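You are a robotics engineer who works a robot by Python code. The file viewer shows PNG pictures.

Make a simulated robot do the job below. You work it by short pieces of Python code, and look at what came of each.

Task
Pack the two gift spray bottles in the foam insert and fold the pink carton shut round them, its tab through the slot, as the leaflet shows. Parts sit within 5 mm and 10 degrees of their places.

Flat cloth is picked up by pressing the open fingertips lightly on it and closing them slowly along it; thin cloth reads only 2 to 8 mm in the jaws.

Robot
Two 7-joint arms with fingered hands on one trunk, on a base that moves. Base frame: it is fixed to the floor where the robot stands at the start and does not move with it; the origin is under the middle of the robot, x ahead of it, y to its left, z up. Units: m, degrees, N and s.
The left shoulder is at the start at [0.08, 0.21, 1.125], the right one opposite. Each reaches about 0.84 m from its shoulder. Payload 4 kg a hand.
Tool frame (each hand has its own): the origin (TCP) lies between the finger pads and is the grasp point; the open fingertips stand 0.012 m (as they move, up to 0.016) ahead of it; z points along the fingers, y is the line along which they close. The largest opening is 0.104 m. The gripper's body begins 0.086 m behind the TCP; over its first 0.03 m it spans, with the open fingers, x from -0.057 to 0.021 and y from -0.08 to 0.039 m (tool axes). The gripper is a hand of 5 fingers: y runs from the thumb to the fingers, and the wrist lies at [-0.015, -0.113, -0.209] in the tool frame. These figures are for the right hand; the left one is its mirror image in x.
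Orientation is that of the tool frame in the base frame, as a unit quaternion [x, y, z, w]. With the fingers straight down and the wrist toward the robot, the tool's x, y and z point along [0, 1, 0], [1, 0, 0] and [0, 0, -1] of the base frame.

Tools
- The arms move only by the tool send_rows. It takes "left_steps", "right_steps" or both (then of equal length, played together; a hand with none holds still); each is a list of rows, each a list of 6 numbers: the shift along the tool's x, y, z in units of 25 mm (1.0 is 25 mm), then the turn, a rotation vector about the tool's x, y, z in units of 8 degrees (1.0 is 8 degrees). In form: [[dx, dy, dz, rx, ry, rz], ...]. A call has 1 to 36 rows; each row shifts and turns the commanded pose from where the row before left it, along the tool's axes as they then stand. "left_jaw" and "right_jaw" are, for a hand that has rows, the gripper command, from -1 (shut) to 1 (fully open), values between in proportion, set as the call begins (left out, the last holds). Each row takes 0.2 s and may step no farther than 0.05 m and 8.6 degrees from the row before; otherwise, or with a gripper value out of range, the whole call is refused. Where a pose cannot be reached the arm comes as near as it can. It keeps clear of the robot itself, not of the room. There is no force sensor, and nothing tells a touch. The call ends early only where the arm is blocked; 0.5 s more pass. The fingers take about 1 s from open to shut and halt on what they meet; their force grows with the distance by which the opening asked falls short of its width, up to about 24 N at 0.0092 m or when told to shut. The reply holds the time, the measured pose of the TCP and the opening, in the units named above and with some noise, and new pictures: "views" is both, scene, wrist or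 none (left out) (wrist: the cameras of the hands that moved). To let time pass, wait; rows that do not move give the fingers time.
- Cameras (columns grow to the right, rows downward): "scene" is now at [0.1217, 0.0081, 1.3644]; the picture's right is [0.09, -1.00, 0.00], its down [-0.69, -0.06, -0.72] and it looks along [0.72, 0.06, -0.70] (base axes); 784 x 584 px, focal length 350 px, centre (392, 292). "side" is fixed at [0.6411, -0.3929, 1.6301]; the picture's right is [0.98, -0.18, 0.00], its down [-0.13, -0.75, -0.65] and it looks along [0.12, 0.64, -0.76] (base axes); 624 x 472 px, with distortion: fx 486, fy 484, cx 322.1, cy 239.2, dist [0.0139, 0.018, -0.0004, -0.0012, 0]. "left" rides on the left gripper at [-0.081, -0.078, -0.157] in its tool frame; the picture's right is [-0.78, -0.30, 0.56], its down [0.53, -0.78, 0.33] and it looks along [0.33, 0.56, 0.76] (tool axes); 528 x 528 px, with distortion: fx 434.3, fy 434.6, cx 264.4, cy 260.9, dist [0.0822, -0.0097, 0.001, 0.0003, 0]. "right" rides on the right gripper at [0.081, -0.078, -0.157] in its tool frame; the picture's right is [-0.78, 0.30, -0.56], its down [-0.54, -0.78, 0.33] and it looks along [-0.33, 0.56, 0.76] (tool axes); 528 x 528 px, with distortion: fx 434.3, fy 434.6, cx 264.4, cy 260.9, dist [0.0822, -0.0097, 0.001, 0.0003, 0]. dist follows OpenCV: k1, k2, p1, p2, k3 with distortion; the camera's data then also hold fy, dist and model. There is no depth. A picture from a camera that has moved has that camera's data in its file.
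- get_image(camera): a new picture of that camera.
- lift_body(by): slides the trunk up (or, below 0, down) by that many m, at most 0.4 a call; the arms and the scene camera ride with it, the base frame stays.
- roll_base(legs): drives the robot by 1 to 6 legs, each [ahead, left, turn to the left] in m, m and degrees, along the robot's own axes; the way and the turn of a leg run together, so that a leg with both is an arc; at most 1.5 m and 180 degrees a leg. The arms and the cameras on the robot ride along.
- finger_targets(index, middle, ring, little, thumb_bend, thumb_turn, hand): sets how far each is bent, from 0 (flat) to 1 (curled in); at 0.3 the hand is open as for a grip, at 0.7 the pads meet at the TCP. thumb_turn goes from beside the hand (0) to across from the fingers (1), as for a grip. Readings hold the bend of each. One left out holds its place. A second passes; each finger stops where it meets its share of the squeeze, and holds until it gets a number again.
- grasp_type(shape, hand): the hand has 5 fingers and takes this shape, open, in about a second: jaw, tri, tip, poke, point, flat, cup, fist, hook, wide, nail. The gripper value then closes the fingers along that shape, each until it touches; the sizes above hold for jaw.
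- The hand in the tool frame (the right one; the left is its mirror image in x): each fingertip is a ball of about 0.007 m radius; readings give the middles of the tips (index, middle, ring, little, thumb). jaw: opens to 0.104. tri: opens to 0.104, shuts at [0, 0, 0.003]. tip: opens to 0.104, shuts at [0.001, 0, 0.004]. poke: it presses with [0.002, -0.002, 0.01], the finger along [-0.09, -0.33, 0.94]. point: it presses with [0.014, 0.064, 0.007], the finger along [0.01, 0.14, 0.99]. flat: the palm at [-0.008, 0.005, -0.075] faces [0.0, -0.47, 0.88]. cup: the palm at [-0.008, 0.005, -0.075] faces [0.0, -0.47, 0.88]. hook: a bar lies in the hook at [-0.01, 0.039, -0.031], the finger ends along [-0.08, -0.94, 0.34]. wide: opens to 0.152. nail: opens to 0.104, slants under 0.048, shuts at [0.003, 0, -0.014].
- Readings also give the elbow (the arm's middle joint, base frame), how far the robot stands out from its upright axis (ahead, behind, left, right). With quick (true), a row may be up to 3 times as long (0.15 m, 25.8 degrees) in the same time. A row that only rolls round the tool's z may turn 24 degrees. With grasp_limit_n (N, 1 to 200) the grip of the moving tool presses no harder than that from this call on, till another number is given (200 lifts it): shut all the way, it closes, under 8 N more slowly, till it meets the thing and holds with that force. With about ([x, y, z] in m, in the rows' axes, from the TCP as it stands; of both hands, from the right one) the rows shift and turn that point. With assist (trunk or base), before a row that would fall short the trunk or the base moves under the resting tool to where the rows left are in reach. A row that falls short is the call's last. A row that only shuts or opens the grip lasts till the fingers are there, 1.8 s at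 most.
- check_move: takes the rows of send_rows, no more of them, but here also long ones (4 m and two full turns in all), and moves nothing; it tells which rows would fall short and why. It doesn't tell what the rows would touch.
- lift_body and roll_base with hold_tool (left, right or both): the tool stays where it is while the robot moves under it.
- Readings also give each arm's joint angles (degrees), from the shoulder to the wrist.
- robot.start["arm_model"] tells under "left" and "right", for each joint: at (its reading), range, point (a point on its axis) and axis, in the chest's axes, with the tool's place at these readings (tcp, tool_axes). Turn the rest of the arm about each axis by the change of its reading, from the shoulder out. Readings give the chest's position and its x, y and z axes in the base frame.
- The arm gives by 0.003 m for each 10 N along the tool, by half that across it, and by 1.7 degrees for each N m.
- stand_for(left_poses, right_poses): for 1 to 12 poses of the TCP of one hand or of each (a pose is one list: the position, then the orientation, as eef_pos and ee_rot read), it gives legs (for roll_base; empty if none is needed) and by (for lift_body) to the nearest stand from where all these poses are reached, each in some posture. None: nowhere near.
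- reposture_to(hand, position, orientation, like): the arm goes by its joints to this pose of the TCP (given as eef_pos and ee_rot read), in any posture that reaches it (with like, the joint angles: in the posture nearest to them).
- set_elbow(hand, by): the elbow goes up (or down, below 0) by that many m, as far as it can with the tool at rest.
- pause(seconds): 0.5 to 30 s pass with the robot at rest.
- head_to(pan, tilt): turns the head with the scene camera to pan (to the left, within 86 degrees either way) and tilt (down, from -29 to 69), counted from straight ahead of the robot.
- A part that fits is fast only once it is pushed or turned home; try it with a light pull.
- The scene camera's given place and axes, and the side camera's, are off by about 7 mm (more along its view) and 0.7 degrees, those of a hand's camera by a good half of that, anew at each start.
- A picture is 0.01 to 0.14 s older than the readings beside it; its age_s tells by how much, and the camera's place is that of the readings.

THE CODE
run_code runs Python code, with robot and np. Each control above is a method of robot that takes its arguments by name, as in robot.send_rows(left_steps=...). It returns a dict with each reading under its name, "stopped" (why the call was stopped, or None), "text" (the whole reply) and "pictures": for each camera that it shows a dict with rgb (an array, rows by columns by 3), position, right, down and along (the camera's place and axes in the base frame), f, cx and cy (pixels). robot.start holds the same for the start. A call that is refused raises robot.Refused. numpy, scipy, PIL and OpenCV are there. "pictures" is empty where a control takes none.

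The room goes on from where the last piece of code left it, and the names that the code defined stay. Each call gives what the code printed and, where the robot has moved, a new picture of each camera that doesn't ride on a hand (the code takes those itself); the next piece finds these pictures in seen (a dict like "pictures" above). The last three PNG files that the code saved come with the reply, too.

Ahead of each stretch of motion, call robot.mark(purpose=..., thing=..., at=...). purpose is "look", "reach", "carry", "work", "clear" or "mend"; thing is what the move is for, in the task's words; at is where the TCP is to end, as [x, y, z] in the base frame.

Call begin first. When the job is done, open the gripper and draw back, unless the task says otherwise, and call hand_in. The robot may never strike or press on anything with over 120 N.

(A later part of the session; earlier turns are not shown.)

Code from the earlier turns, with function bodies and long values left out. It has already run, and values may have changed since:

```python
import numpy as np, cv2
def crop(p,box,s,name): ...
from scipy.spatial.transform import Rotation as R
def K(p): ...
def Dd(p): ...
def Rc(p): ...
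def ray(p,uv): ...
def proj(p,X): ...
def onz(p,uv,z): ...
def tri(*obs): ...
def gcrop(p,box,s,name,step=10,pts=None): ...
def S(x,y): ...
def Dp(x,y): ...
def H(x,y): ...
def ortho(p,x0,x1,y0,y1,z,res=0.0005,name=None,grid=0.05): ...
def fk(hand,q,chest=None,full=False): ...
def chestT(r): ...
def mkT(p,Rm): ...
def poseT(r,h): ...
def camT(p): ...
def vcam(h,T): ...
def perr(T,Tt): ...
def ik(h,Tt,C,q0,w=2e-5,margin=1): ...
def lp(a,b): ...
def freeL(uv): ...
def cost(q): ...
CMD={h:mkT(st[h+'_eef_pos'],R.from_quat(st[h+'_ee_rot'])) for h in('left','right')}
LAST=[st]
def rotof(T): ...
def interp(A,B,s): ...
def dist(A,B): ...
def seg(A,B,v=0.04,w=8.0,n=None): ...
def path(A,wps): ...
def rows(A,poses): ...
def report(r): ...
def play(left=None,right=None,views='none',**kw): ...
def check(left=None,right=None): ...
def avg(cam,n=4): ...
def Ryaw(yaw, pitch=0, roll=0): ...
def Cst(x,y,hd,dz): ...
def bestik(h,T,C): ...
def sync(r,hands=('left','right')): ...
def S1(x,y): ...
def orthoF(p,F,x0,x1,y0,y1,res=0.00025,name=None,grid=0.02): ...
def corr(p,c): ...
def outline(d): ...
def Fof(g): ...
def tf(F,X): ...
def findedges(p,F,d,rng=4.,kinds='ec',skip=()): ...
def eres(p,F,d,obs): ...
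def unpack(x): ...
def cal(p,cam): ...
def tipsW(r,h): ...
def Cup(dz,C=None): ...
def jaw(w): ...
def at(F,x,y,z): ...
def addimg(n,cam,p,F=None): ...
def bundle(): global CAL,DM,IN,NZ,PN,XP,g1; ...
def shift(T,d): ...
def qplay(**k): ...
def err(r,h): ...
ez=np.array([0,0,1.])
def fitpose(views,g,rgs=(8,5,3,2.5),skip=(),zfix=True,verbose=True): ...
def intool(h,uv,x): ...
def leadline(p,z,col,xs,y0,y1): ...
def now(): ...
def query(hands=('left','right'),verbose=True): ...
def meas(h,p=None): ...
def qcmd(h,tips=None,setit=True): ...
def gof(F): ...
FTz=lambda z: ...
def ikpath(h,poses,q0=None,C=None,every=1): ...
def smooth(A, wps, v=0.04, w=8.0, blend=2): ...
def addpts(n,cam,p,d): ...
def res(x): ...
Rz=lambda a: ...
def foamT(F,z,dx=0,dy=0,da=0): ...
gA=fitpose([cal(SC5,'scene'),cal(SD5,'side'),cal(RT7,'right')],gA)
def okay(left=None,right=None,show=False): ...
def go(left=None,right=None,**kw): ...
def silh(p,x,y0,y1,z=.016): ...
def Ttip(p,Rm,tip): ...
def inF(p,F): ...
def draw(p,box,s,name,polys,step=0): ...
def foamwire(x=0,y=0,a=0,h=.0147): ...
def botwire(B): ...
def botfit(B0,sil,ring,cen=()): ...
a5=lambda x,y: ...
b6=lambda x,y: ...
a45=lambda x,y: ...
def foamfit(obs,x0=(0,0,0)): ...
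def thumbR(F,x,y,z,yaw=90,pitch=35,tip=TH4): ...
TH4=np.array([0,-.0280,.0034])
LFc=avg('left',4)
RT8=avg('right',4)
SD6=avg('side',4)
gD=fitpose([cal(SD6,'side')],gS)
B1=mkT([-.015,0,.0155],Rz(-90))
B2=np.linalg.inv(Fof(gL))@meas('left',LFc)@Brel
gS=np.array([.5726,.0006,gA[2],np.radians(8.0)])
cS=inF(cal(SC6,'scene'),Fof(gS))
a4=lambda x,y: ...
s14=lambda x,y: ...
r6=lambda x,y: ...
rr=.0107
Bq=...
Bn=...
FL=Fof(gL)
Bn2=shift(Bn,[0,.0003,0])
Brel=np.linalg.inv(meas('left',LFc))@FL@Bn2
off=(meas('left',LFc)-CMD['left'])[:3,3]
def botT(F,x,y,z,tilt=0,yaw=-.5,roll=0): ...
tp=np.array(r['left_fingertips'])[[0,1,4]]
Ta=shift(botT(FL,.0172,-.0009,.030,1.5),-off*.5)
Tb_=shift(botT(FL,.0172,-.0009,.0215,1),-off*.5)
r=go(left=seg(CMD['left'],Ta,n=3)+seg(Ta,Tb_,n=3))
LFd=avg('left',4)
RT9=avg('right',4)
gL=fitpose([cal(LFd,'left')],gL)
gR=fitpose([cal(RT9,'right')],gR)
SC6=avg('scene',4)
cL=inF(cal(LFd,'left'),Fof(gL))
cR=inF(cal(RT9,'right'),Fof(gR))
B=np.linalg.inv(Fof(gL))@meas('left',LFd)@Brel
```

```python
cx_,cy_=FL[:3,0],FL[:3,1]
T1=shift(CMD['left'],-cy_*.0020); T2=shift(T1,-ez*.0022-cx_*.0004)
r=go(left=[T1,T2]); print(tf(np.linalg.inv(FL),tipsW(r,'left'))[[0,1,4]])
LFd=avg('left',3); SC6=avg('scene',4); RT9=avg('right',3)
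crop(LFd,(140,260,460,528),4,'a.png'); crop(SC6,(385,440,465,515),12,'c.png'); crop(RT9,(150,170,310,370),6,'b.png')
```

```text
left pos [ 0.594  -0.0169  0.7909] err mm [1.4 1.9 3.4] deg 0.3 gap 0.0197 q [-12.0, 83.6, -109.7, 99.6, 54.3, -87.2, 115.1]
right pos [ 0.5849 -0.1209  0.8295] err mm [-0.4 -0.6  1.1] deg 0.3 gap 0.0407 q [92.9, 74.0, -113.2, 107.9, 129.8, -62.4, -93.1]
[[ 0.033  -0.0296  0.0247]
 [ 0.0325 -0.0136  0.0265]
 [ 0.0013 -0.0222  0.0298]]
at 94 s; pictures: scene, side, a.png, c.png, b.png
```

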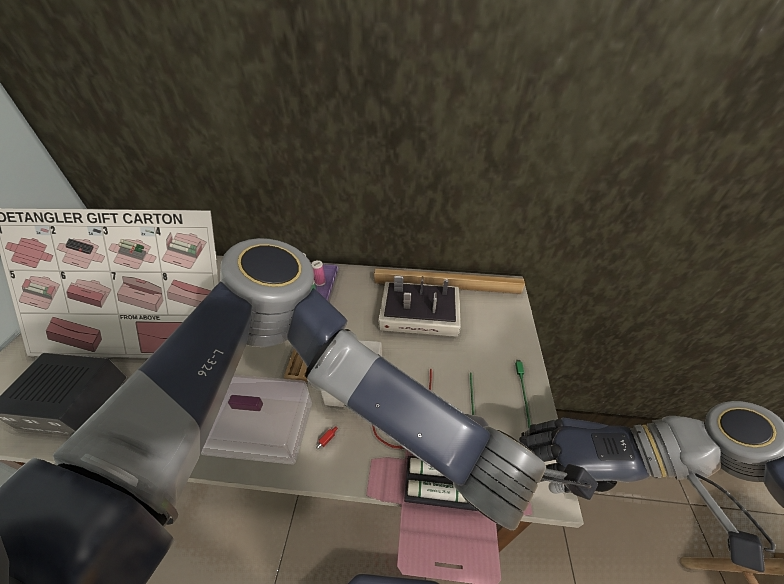

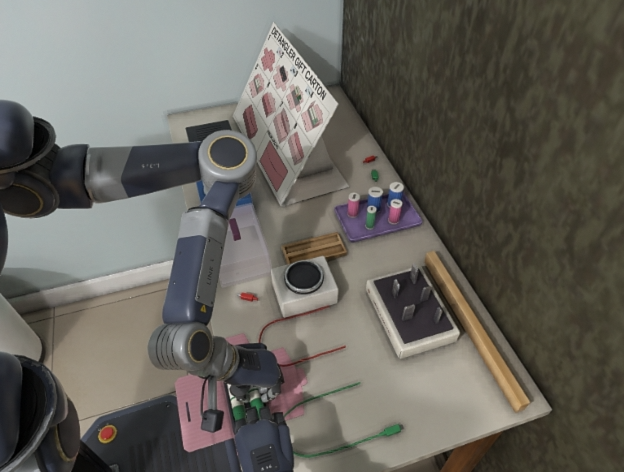

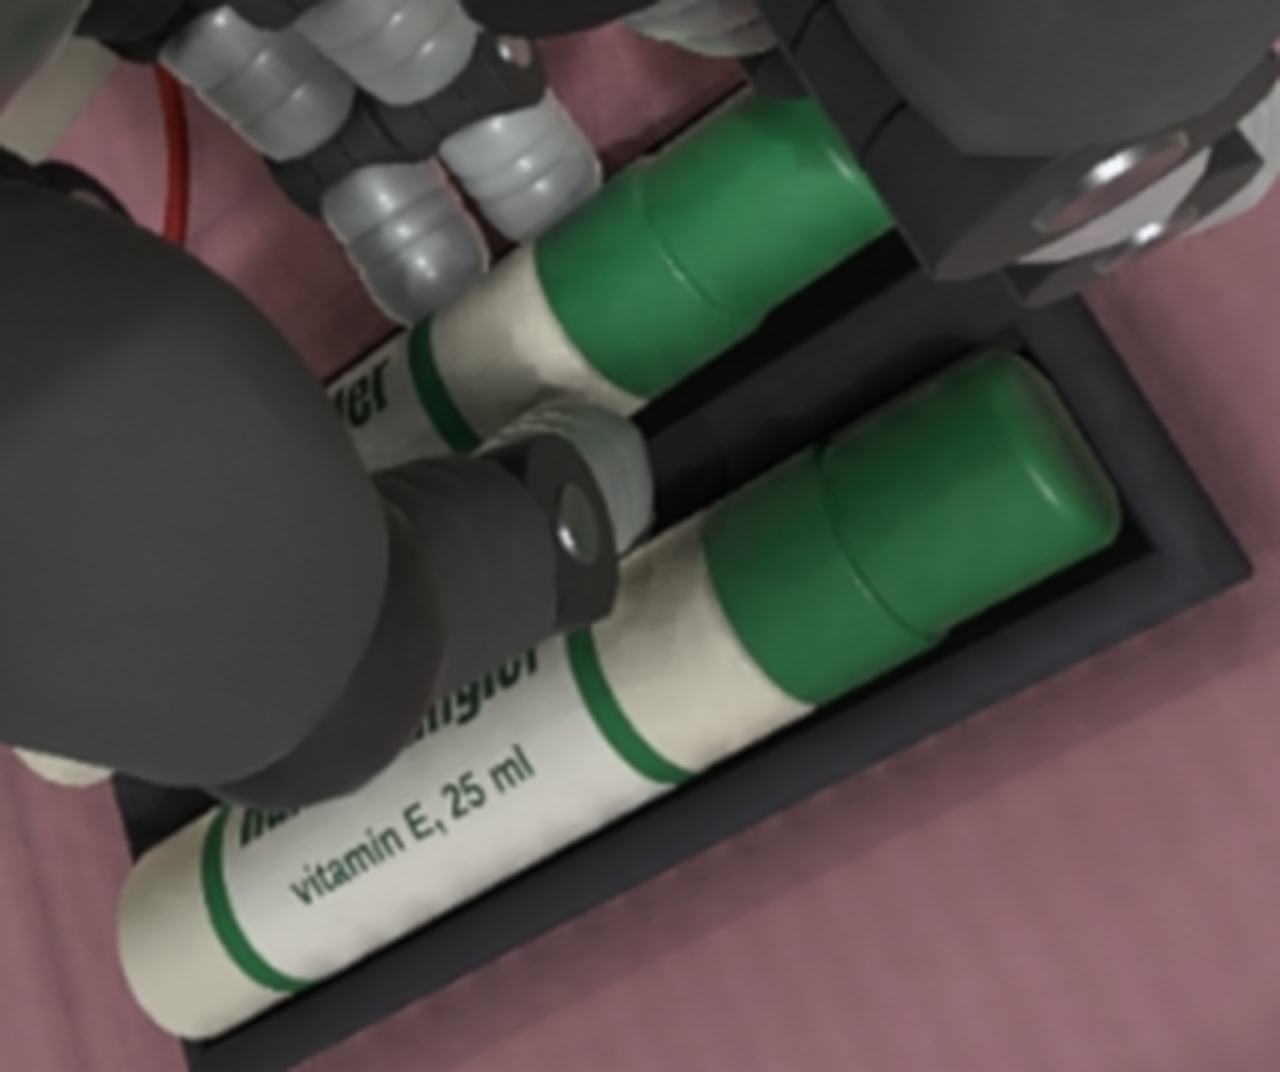

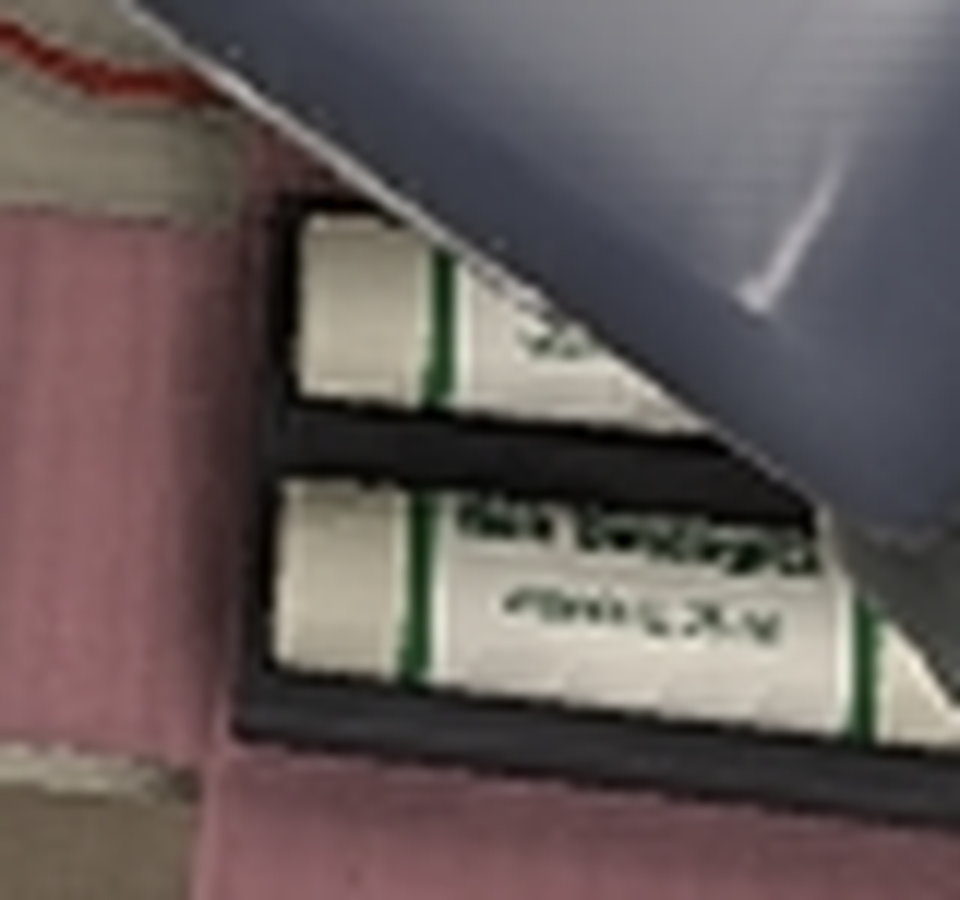

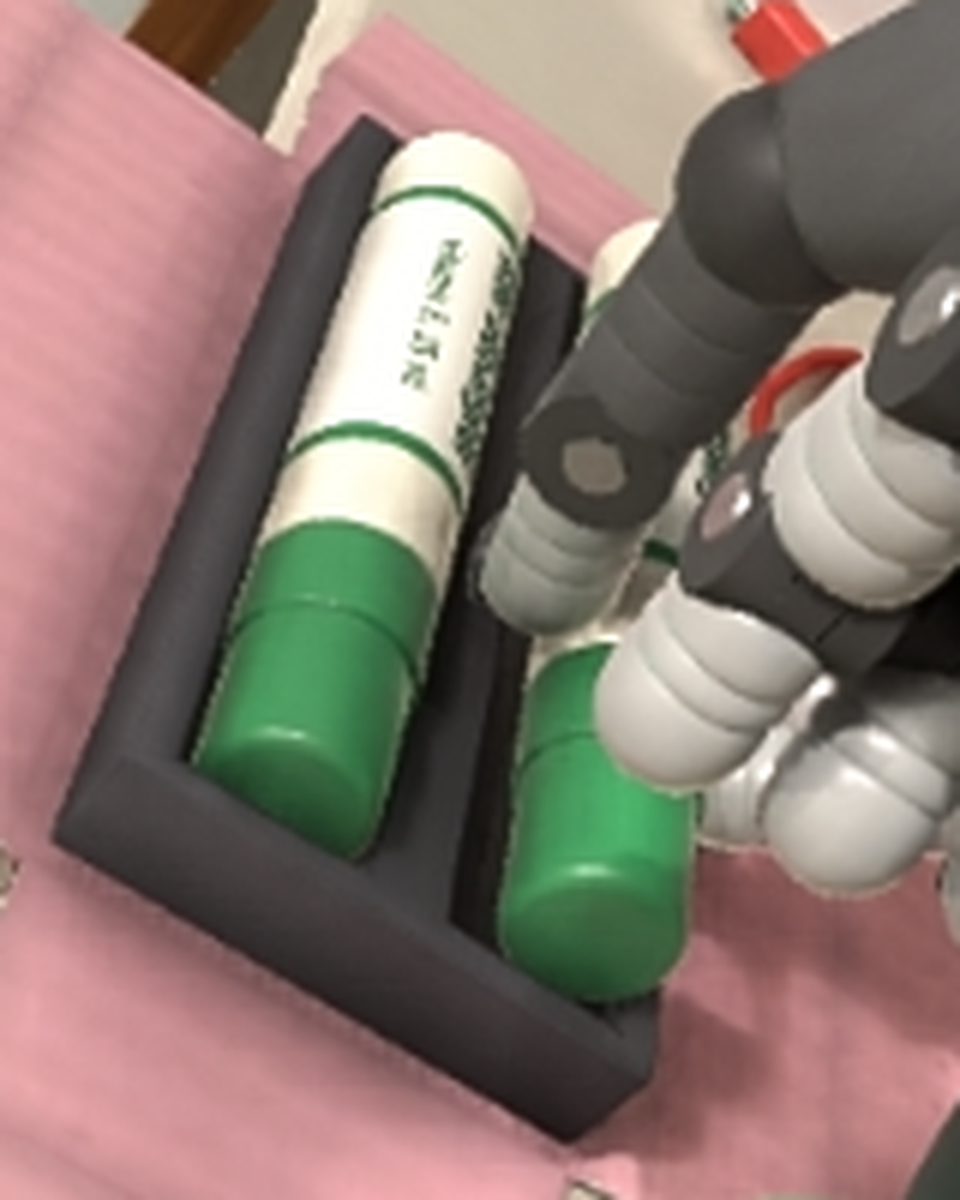

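```python
robot.mark(purpose='clear',thing='second spray bottle',at=shift(CMD['left'],ez*.03)[:3,3].tolist())
T1=shift(CMD['left'],ez*.003)
r=go(left=[T1,T1],left_jaw=jaw(.028),grasp_limit_n=200)
r=go(left=path(T1,[(shift(T1,ez*.028+cy_*.015),.015)]))
LFd=avg('left',3); SC6=avg('scene',4); RT9=avg('right',3)
crop(LFd,(140,220,500,528),3.5,'a.png'); crop(SC6,(385,440,515,525),9,'c.png'); crop(RT9,(150,170,310,370),6,'b.png')
```

```text
left pos [ 0.5926 -0.0189  0.7924] err mm [-0.  -0.1  1.9] deg 0.2 gap 0.0253 q [-12.1, 83.6, -109.5, 99.5, 54.6, -87.2, 114.9]
right pos [ 0.5851 -0.1211  0.8294] err mm [-0.2 -0.8  1. ] deg 0.3 gap 0.0407 q [92.9, 74.0, -113.2, 107.9, 129.9, -62.4, -93.1]
left pos [ 0.5904 -0.0028  0.8189] err mm [-0.2  1.1  0.4] deg 0.4 gap 0.029 q [-8.6, 86.5, -106.6, 104.5, 56.8, -90.0, 114.0]
right pos [ 0.5852 -0.1212  0.8293] err mm [-0.1 -0.9  0.9] deg 0.3 gap 0.0407 q [92.9, 74.0, -113.2, 107.9, 129.9, -62.5, -93.1]
at 96 s; pictures: scene, side, a.png, c.png, b.png
```

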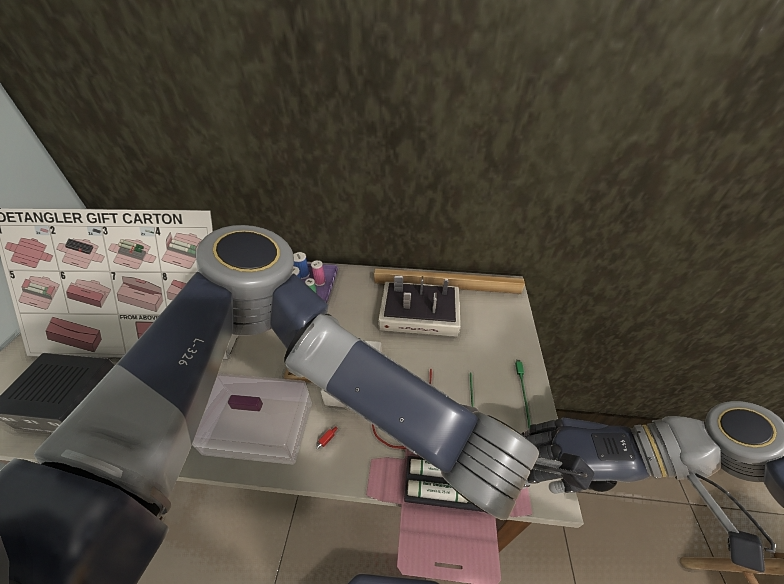

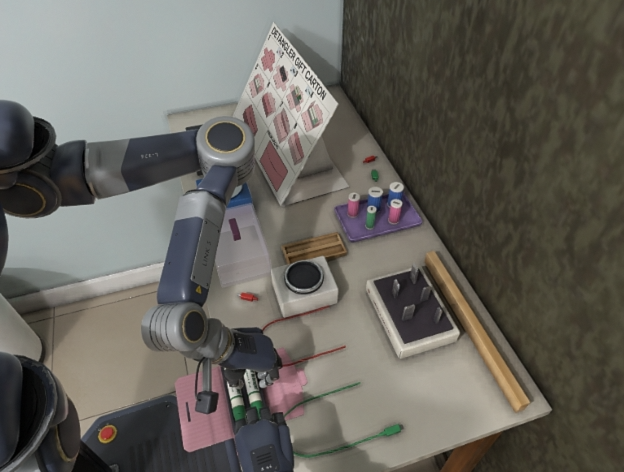

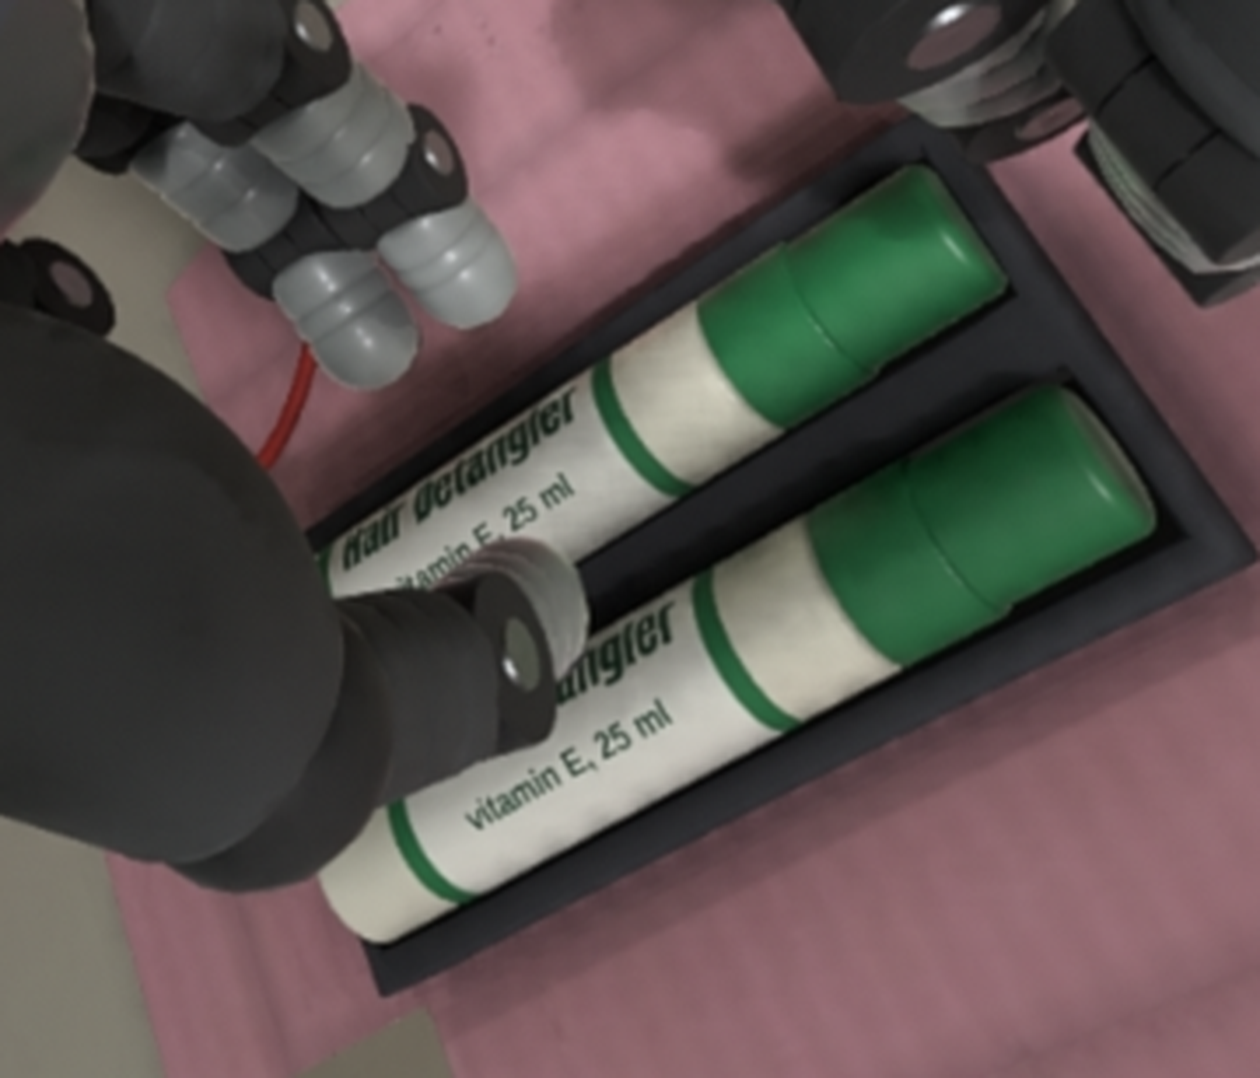

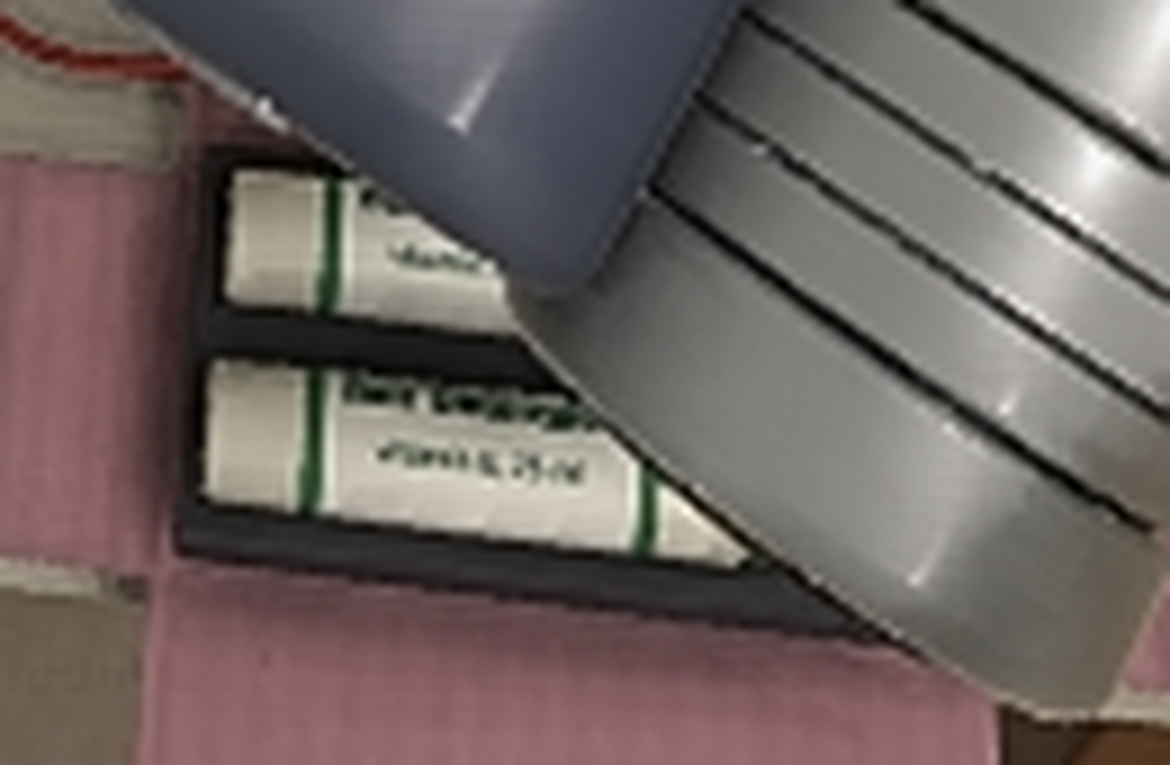

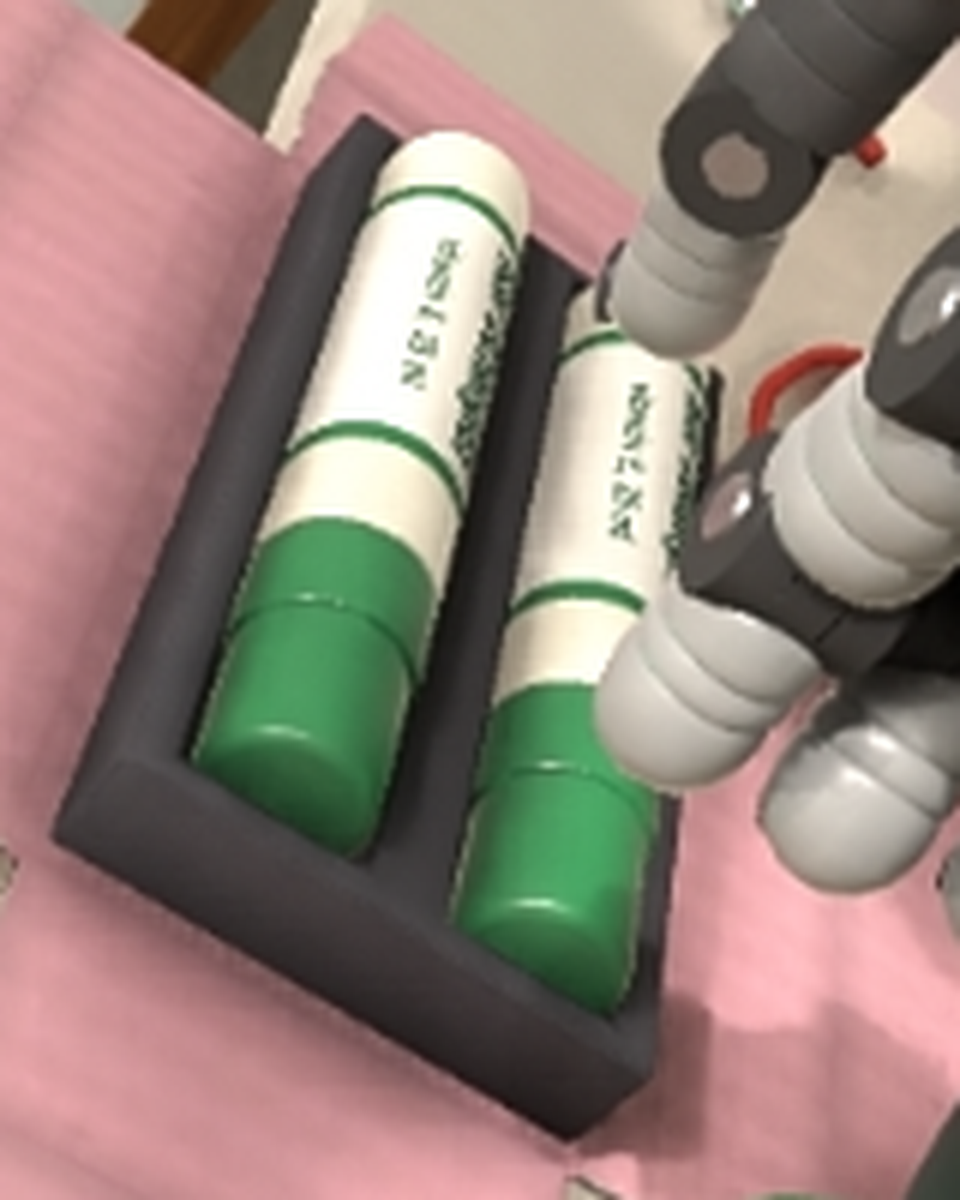

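```python
ps=avg('scene',4); pd=avg('side',4); pl=avg('left',3); pr=avg('right',3)
from PIL import Image
def save(p,name,s=1):
    im=Image.fromarray(np.clip(p['rgb'],0,255).astype(np.uint8)); im=im.resize((int(im.width*s),int(im.height*s)),Image.LANCZOS); im.save(name)
save(ps,'s.png',1.5); save(pd,'d.png',1.8); save(pr,'r.png',1.6)
```

```text
at 96 s; pictures: s.png, d.png, r.png
```

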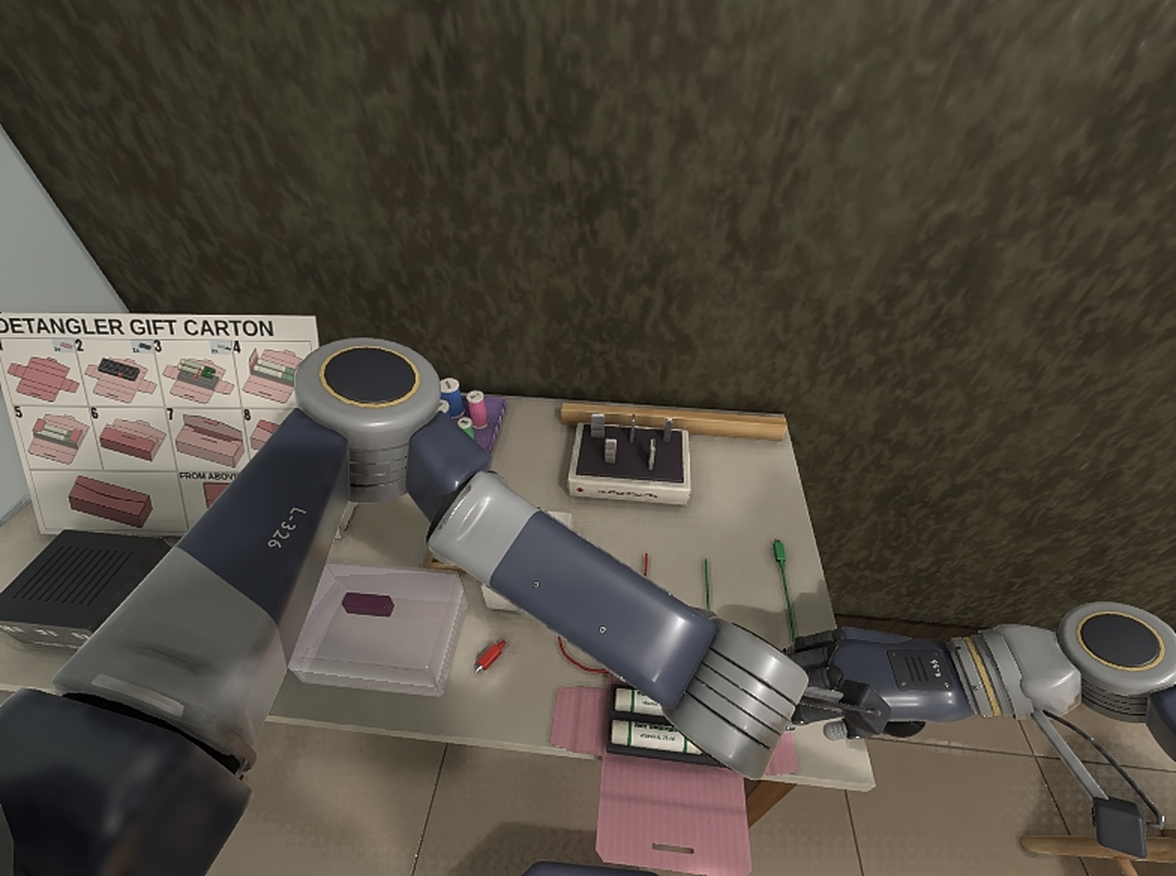

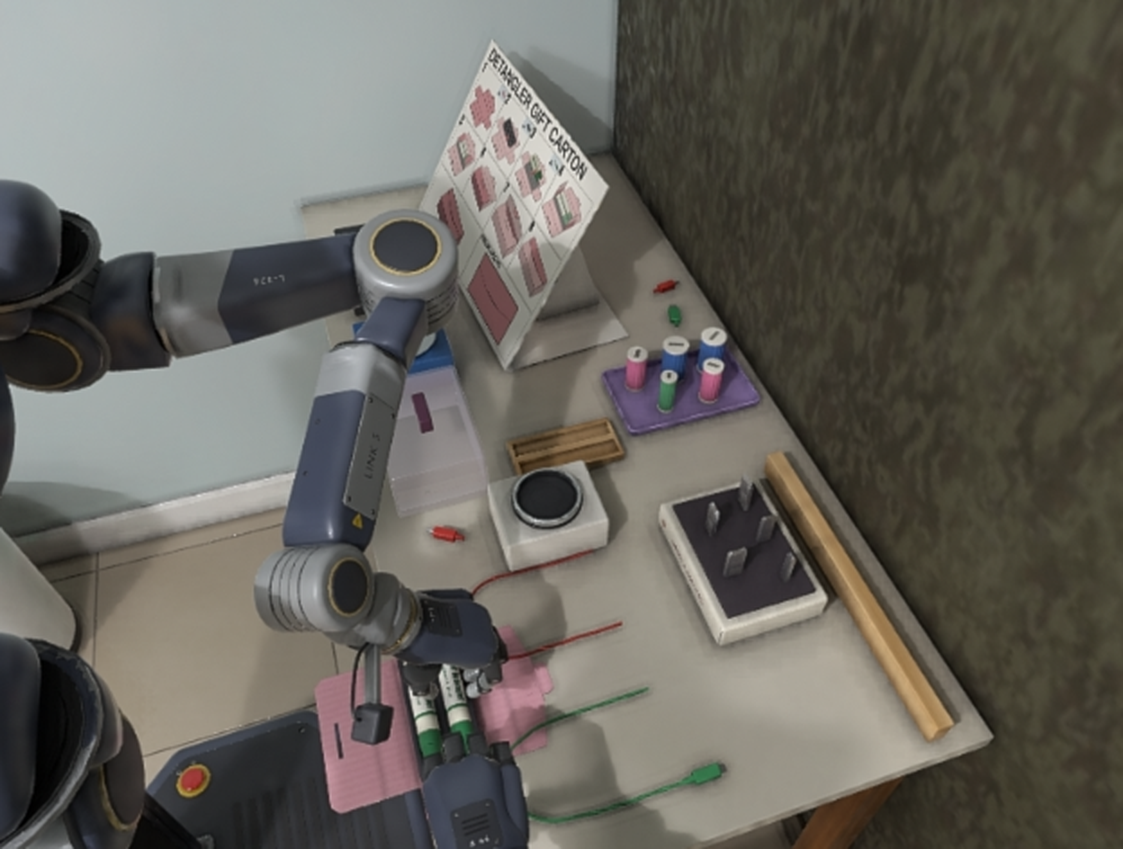

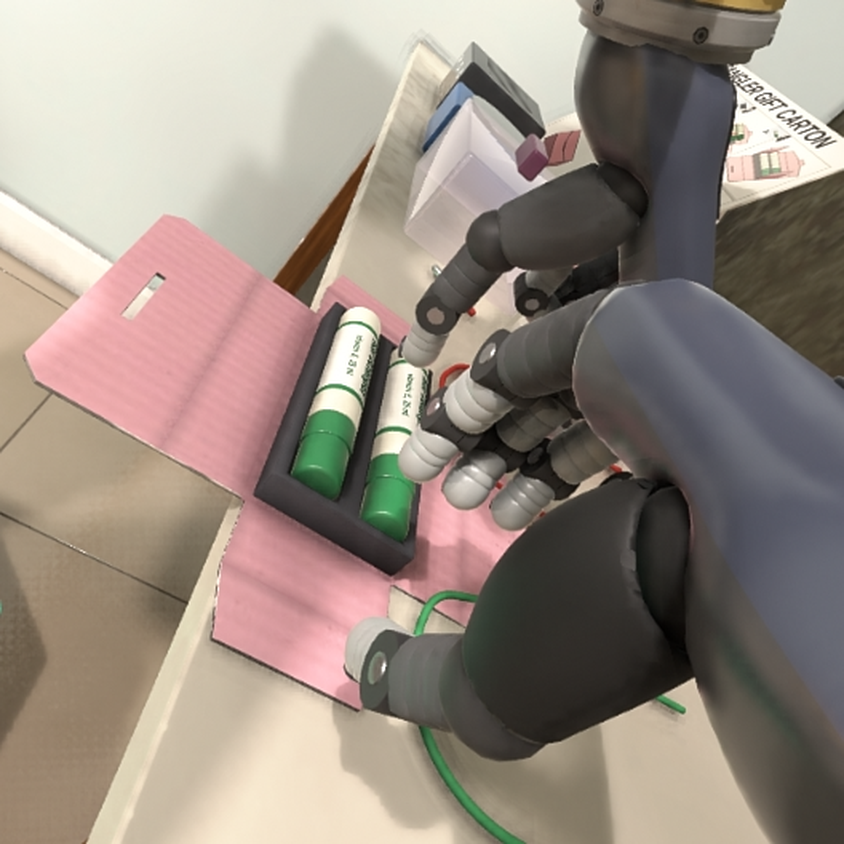

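```python
pr=avg('right',8); 
crop(pr,(110,290,290,470),6,'r.png')
pl=avg('left',6); save(pl,'l.png',1.7)
print(LAST[0]['text'])
print(robot.start.keys())
```

```text
t: 95.7
left_eef_pos: [0.5904, -0.0028, 0.8189]
left_ee_rot: [0.664, 0.743, -0.029, -0.073]
left_finger_gap: 0.029
left_shape: tri
left_bend: [0.6, 0.59, 0.95, 0.96, 0.59, 1.0]
left_fingertips: [[-0.0078, 0.0203, 0.0031], [0.0085, 0.021, 0.0043], [0.0248, -0.0072, -0.0554], [0.0362, -0.0076, -0.062], [0.0007, -0.0212, 0.0032]]
left_joint angles: [-8.6, 86.5, -106.6, 104.5, 56.8, -90.0, 114.0]
left_elbow: [0.6026, 0.2657, 1.119]
right_eef_pos: [0.5852, -0.1212, 0.8293]
right_ee_rot: [-0.069, 0.979, 0.193, -0.014]
right_finger_gap: 0.0407
right_shape: jaw
right_bend: [0.55, 0.55, 0.54, 0.55, 0.54, 1.0]
right_fingertips: [[0.0061, 0.026, 0.0041], [-0.0109, 0.0273, 0.004], [-0.0268, 0.0273, -0.0007], [-0.0429, 0.0301, -0.0116], [-0.0001, -0.0282, 0.0034]]
right_joint angles: [92.9, 74.0, -113.2, 107.9, 129.9, -62.5, -93.1]
right_elbow: [0.382, -0.4664, 1.0559]
left joints allow a turn about the tool's z of: [250.0, -100.0]
trunk travel left (down, up): [-0.5, 0.34]
robot x, y, heading: [0.2571, 0.02, 9.4]
stands out: [0.442, 0.27, 0.282, 0.569]
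chest position: [0.2604, 0.0193, 1.1314]
chest axes: [[0.9873, 0.1591, -0.002], [-0.1591, 0.9873, 0.0014], [0.0022, -0.0011, 1.0]]
head pan, tilt: [4.9, 43.9]
dict_keys(['stopped', 'text', 't', 'left_eef_pos', 'left_ee_rot', 'left_finger_gap', 'left_shape', 'left_bend', 'left_fingertips', 'left_joint angles', 'left_elbow', 'right_eef_pos', 'right_ee_rot', 'right_finger_gap', 'right_shape', 'right_bend', 'right_fingertips', 'right_joint angles', 'right_elbow', 'trunk travel left (down, up)', 'robot x, y, heading', 'stands out', 'chest position', 'chest axes', 'head pan, tilt', 'pictures', 'arm_model'])
at 96 s; pictures: r.png, l.png
```

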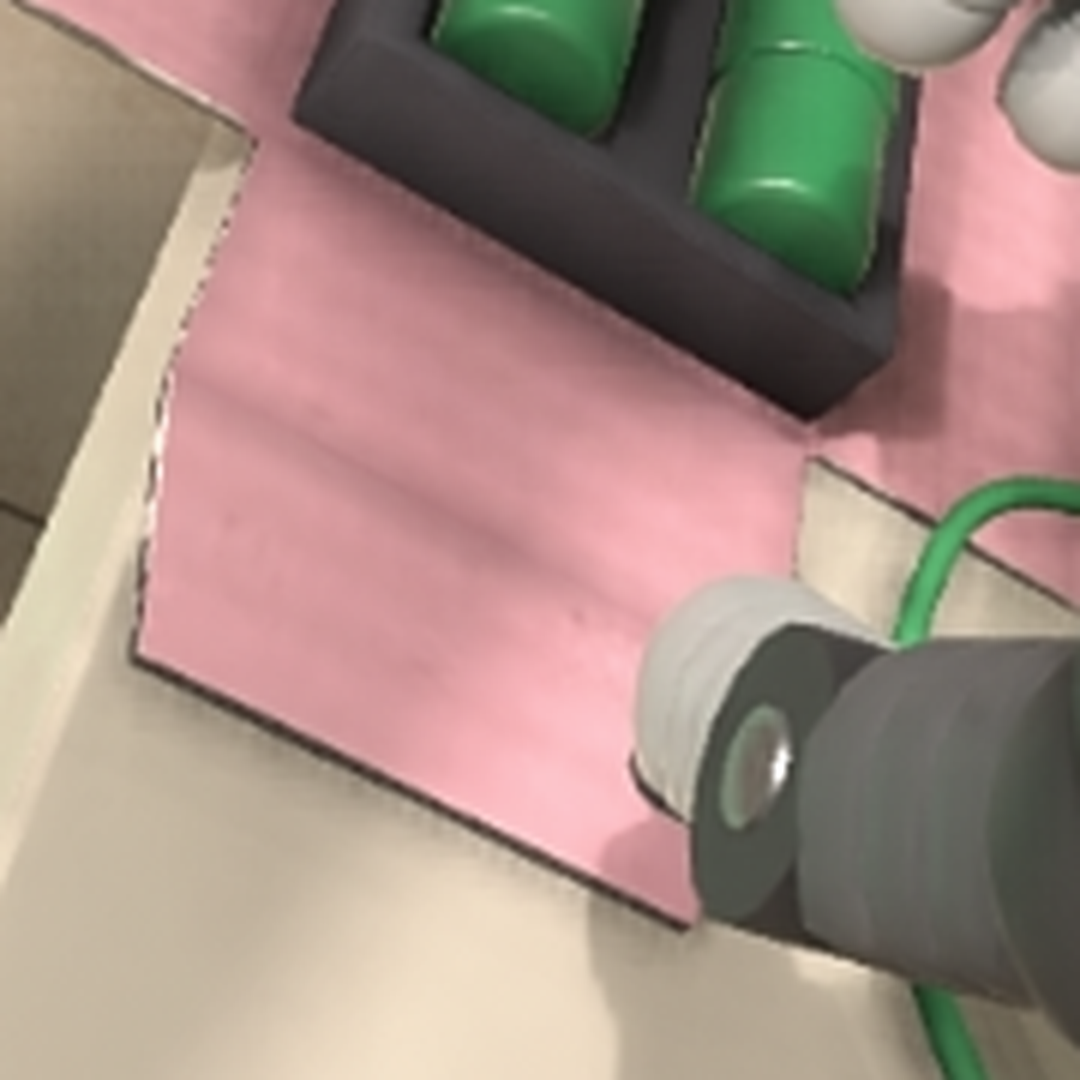

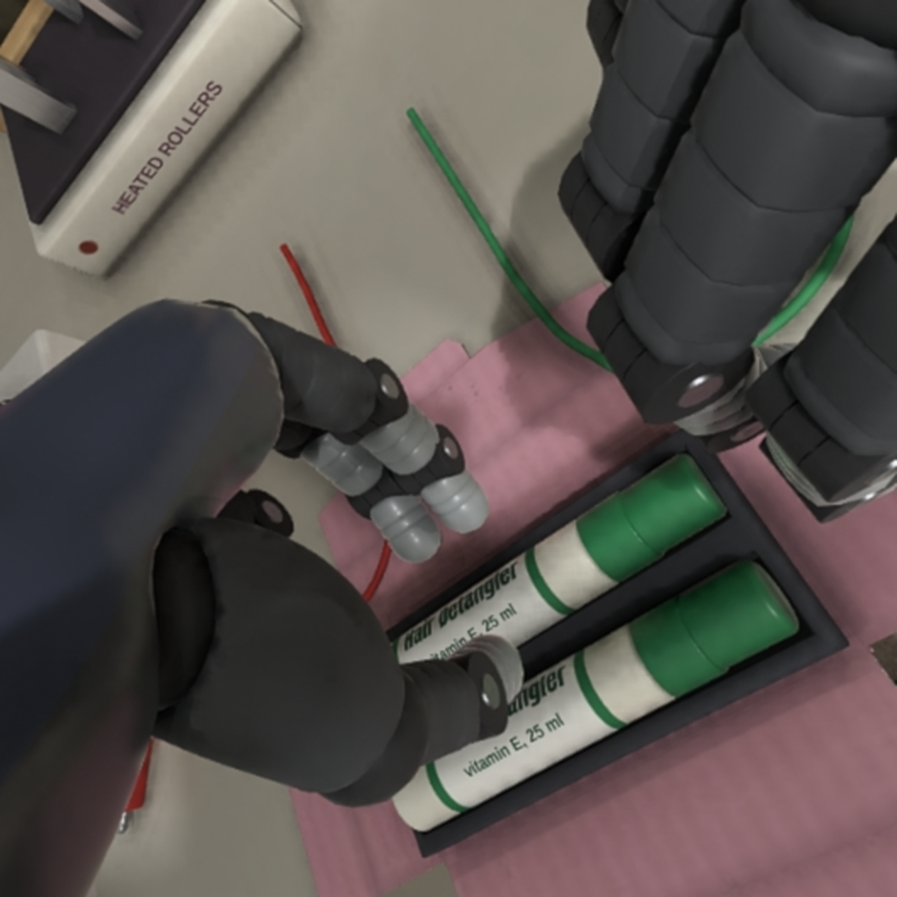

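```python
C0=chestT(LAST[0]); FS=Fof(gS)@mkT([-0.012,0,0],R.identity())
def Cmove(dx,dy=0,dz=0): return C0@mkT([dx,dy,dz],R.identity())
def hpose(h,F,x,y,z,yaw,pitch,roll=0,tip=TH4):
    tip=np.array(tip)
    return Ttip(at(F,x,y,z),Ryaw(np.degrees(gof(F)[3])+yaw,pitch,roll),tip)
keys={'right':[(-.036,-.095,-.011,45,35),(-.02,-.077,.023,45,35),(0,-.055,.038,60,25),(0.0,-.04,.03,45,0),(-.07,-.07,-.012,45,35),(-.12,-.0,-.012,10,35),(-.045,-.04,.023,30,35),(0,0,.04,20,20)],
      'left':[(0.001,.03,.025,0,-12),(-.036,.095,-.011,-45,35),(-.02,.077,.023,-45,35),(0,.055,.038,-60,25),(0.02,.04,.03,-45,0),(0.03,0.04,0.07,0,0)]}
for dx,dz in[(0,0),(-.1,0),(-.15,0),(-.2,0),(-.15,.06),(-.15,-.06)]:
    C=Cmove(dx,0,dz); print('stand',dx,dz)
    for h in keys:
        q=np.array(LAST[0][h+'_joint angles']); A=mkT((C@np.linalg.inv(C0)@CMD[h])[:3,3],rotof(CMD[h]))
        for kx in keys[h]:
            T=hpose(h,FS,*kx); q,w,el=ikpath(h,seg(A,T,.05,15),q0=q,C=C); A=T
            print('  ',h,kx,q,w,el.round(2))
```

```text
.6] [0.39 0.49 0.99]
   left (0, 0.055, 0.038, -60, 25) [  42.   73. -135.  125.  -26.  -34.   90.] [0. 0.] [0.47 0.48 1.06]
   left (0.02, 0.04, 0.03, -45, 0) [  13.   89. -122.  116.   31.  -51.   86.] [0. 0.] [0.57 0.37 1.14]
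   left (0.03, 0.04, 0.07, 0, 0) [   3.   86. -109.  115.   44.  -91.  117.] [0. 0.] [0.59 0.32 1.12]
stand -0.1 0
   right (-0.036, -0.095, -0.011, 45, 35) [ 106.   58. -138.  110.  152.  -14. -119.] [0. 0.] [ 0.23 -0.45  0.98]
   right (-0.02, -0.077, 0.023, 45, 35) [  98.   61. -134.  115.  155.   -6. -114.] [0. 0.] [ 0.26 -0.46  1.  ]
   right (0, -0.055, 0.038, 60, 25) [  69.   81. -126.  111.  163.   -6. -101.] [0. 0.] [ 0.41 -0.46  1.09]
   right (0.0, -0.04, 0.03, 45, 0) [  28.  111. -146.  112.  163.   15.  -47.] [3.4 3.7] [ 0.53 -0.29  1.25]
   right (-0.07, -0.07, -0.012, 45, 35) [ 106.   60. -146.  114.    1.   10.   30.] [2.6 0.8] [ 0.23 -0.46  1.  ]
   right (-0.12, -0.0, -0.012, 10, 35) [  22.   48. -146.  118.  -34. -114.  114.] [36.2 11.7] [ 0.5  -0.25  0.94]
   right (-0.045, -0.04, 0.023, 30, 35) [  93.   57. -146.  124.  -49.  -27.   87.] [26.5  8. ] [ 0.29 -0.45  0.98]
   right (0, 0, 0.04, 20, 20) [  60.   50. -120.  123.   -9.  -62.   67.] [0. 0.] [ 0.41 -0.38  0.95]
   left (0.001, 0.03, 0.025, 0, -12) [   6.   84. -110.   93.   56.  -72.   97.] [0. 0.] [0.49 0.32 1.11]
   left (-0.036, 0.095, -0.011, -45, 35) [  48.   68. -146.  111.  -61.  -44.  123.] [0. 0.] [0.35 0.47 1.04]
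   left (-0.02, 0.077, 0.023, -45, 35) [  43.   73. -140.  115.  -50.  -44.  118.] [0. 0.] [0.37 0.46 1.06]
   left (0, 0.055, 0.038, -60, 25) [  32.   88. -132.  109.  -39.  -22.  123.] [0. 0.] [0.42 0.43 1.13]
   left (0.02, 0.04, 0.03, -45, 0) [  -3.  111. -146.   99.   29.  -19.  110.] [0. 0.] [0.48 0.26 1.25]
   left (0.03, 0.04, 0.07, 0, 0) [ -12.  117. -143.  100.   67.  -47.  123.] [0. 0.] [0.46 0.22 1.28]
stand -0.15 0
   right (-0.036, -0.095, -0.011, 45, 35) [ 101.   50. -126.  104.  123.  -18.  -89.] [0. 0.] [ 0.2  -0.44  0.95]
   right (-0.02, -0.077, 0.023, 45, 35) [  89.   58. -124.  108.  126.   -8.  -81.] [0. 0.] [ 0.25 -0.46  0.98]
   right (0, -0.055, 0.038, 60, 25) [  66.   75. -117.  102.  131.  -14.  -69.] [0. 0.] [ 0.37 -0.45  1.06]
   right (0.0, -0.04, 0.03, 45, 0) [  24.  111. -146.  103.  163.    7.  -44.] [2.1 2.4] [ 0.48 -0.28  1.25]
   right (-0.07, -0.07, -0.012, 45, 35) [  75.   73. -146.  109.   83.   27.  -30.] [0. 0.] [ 0.33 -0.47  1.06]
   right (-0.12, -0.0, -0.012, 10, 35) [  29.   53. -146.  116.  145.  103.  -65.] [21.4  5.8] [ 0.45 -0.29  0.96]
   right (-0.045, -0.04, 0.023, 30, 35) [  68.   68. -141.  118.  128.   42.  -69.] [8. 2.] [ 0.36 -0.45  1.03]
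   right (0, 0, 0.04, 20, 20) [  54.   54. -120.  115.  163.   56. -101.] [8.6 6.4] [ 0.39 -0.39  0.96]
   left (0.001, 0.03, 0.025, 0, -12) [   6.   84. -108.   84.   59.  -68.   87.] [0. 0.] [0.44 0.31 1.11]
   left (-0.036, 0.095, -0.011, -45, 35) [  56.   61. -133.  105.  -60.  -26.  116.] [0. 0.] [0.26 0.46 1.  ]
   left (-0.02, 0.077, 0.023, -45, 35) [  48.   68. -129.  108.  -47.  -30.  112.] [0. 0.] [0.3  0.46 1.03]
   left (0, 0.055, 0.038, -60, 25) [  34.   84. -124.  100.  -36.  -10.  117.] [0. 0.] [0.36 0.43 1.11]
   left (0.02, 0.04, 0.03, -45, 0) [  -2.  109. -146.   89.   47.  -12.   90.] [0. 0.] [0.43 0.26 1.24]
   left (0.03, 0.04, 0.07, 0, 0) [  -8.  113. -141.   91.   70.  -45.  111.] [0. 0.] [0.42 0.23 1.27]
stand -0.2 0
   right (-0.036, -0.095, -0.011, 45, 35) [  88.   49. -117.   96.  124.  -18.  -85.] [0. 0.] [ 0.2  -0.44  0.94]
   right (-0.02, -0.077, 0.023, 45, 35) [  78.   58. -116.  100.  126.   -9.  -77.] [0. 0.] [ 0.25 -0.46  0.98]
   right (0, -0.055, 0.038, 60, 25) [  59.   72. -111.   92.  130.  -21.  -68.] [0. 0.] [ 0.34 -0.44  1.05]
   right (0.0, -0.04, 0.03, 45, 0) [  35.   95. -123.   92.   77.  -22.   25.] [0. 0.] [ 0.43 -0.35  1.17]
   right (-0.07, -0.07, -0.012, 45, 35) [  82.   60. -130.  103.   32.    8.   15.] [0. 0.] [ 0.23 -0.47  0.99]
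   right (-0.12, -0.0, -0.012, 10, 35) [  68.   40. -146.  113.  -53.  -69.   95.] [0.1 0. ] [ 0.27 -0.39  0.91]
   right (-0.045, -0.04, 0.023, 30, 35) [  67.   64. -131.  111.  -44.  -32.  105.] [0. 0.] [ 0.31 -0.45  1.01]
   right (0, 0, 0.04, 20, 20) [  38.   79. -118.  106.    5.  -50.   94.] [0. 0.] [ 0.42 -0.37  1.08]
   left (0.001, 0.03, 0.025, 0, -12) [   4.   83. -106.   72.   63.  -65.   78.] [0. 0.] [0.39 0.3  1.1 ]
   left (-0.036, 0.095, -0.011, -45, 35) [  60.   49. -118.   97.  -31.   -8.   78.] [0. 0.] [0.17 0.43 0.94]
   left (-0.02, 0.077, 0.023, -45, 35) [  51.   57. -115.   99.  -24.  -14.   80.] [0. 0.] [0.21 0.44 0.97]
   left (0, 0.055, 0.038, -60, 25) [  33.   80. -118.   89.  -10.   -0.   90.] [0. 0.] [0.32 0.42 1.09]
   left (0.02, 0.04, 0.03, -45, 0) [   9.   95. -125.   78.   79.  -23.   37.] [0. 0.] [0.38 0.32 1.17]
   left (0.03, 0.04, 0.07, 0, 0) [   3.   98. -120.   80.   62.  -57.   92.] [0. 0.] [0.39 0.29 1.18]
stand -0.15 0.06
   right (-0.036, -0.095, -0.011, 45, 35) [ 106.   39. -128.   92.  125.  -26. -102.] [0. 0.] [ 0.18 -0.4   0.97]
   right (-0.02, -0.077, 0.023, 45, 35) [  96.   45. -126.   98.  124.  -17.  -93.] [0. 0.] [ 0.22 -0.42  0.99]
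   right (0, -0.055, 0.038, 60, 25) [  68.   62. -118.   94.  126.  -18.  -77.] [0. 0.] [ 0.35 -0.44  1.06]
   right (0.0, -0.04, 0.03, 45, 0) [  53.   51. -100.   97.   47.  -50.    5.] [0. 0.] [ 0.38 -0.38  1.01]
   right (-0.07, -0.07, -0.012, 45, 35) [  89.   55. -143.   97.   39.   17.   -2.] [0. 0.] [ 0.26 -0.45  1.03]
   right (-0.12, -0.0, -0.012, 10, 35) [  27.   46. -146.  103.  145.  100.  -61.] [31.8  8.2] [ 0.44 -0.28  1.  ]
   right (-0.045, -0.04, 0.023, 30, 35) [  68.   61. -146.  107.  116.   42.  -60.] [18.5  4.5] [ 0.35 -0.44  1.06]
   right (0, 0, 0.04, 20, 20) [  49.   57. -124.  107.  163.   52.  -91.] [2.5 2. ] [ 0.41 -0.38  1.04]
   left (0.001, 0.03, 0.025, 0, -12) [   4.   78. -114.   78.   54.  -62.   90.] [0. 0.] [0.44 0.3  1.14]
   left (-0.036, 0.095, -0.011, -45, 35) [  41.   64. -144.   93.  -70.  -41.  138.] [0. 0.] [0.32 0.44 1.07]
   left (-0.02, 0.077, 0.023, -45, 35) [  38.   68. -139.   97.  -61.  -39.  133.] [0. 0.] [0.34 0.43 1.09]
   left (0, 0.055, 0.038, -60, 25) [  31.   77. -131.   92.  -64.  -14.  142.] [0. 0.] [0.37 0.42 1.14]
   left (0.02, 0.04, 0.03, -45, 0) [  -2.   97. -146.   83.   30.  -14.  101.] [0. 0.] [0.45 0.26 1.25]
   left (0.03, 0.04, 0.07, 0, 0) [  -8.  102. -141.   86.   60.  -46.  117.] [0. 0.] [0.44 0.23 1.27]
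stand -0.15 -0.06
   right (-0.036, -0.095, -0.011, 45, 35) [  94.   62. -123.  113.  124.  -11.  -77.] [0. 0.] [ 0.23 -0.47  0.94]
   right (-0.02, -0.077, 0.023, 45, 35) [  83.   73. -121.  116.  130.   -0.  -71.] [0. 0.] [ 0.29 -0.48  0.99]
   right (0, -0.055, 0.038, 60, 25) [  65.   86. -114.  108.  136.  -13.  -63.] [0. 0.] [ 0.38 -0.46  1.06]
   right (0.0, -0.04, 0.03, 45, 0) [  47.   89. -104.  107.   69.  -42.   25.] [0. 0.] [ 0.45 -0.4   1.07]
   right (-0.07, -0.07, -0.012, 45, 35) [  93.   66. -132.  119.   32.    2.   13.] [0. 0.] [ 0.23 -0.48  0.96]
   right (-0.12, -0.0, -0.012, 10, 35) [  39.   54. -146.  127.  -42. -101.  105.] [9.2 2.5] [ 0.44 -0.34  0.91]
   right (-0.045, -0.04, 0.023, 30, 35) [  52.   90. -143.  128.  -42.  -57.  125.] [0. 0.] [ 0.43 -0.41  1.09]
   right (0, 0, 0.04, 20, 20) [  30.  104. -127.  121.   11.  -56.  117.] [0. 0.] [ 0.48 -0.32  1.15]
   left (0.001, 0.03, 0.025, 0, -12) [   8.   89. -102.   87.   65.  -74.   84.] [0. 0.] [0.44 0.32 1.07]
   left (-0.036, 0.095, -0.011, -45, 35) [  60.   63. -126.  115.  -34.  -22.   90.] [0. 0.] [0.24 0.48 0.95]
   left (-0.02, 0.077, 0.023, -45, 35) [  51.   70. -120.  116.  -24.  -27.   91.] [0. 0.] [0.28 0.47 0.98]
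   left (0, 0.055, 0.038, -60, 25) [  35.   93. -119.  106.   -8.   -9.   97.] [0. 0.] [0.36 0.44 1.1 ]
   left (0.02, 0.04, 0.03, -45, 0) [   4.  115. -137.   93.   79.  -16.   58.] [0. 0.] [0.41 0.29 1.21]
   left (0.03, 0.04, 0.07, 0, 0) [  -3.  120. -133.   93.   79.  -49.  101.] [0. 0.] [0.4  0.26 1.24]
at 96 s; pictures: none, as the robot has not moved
```

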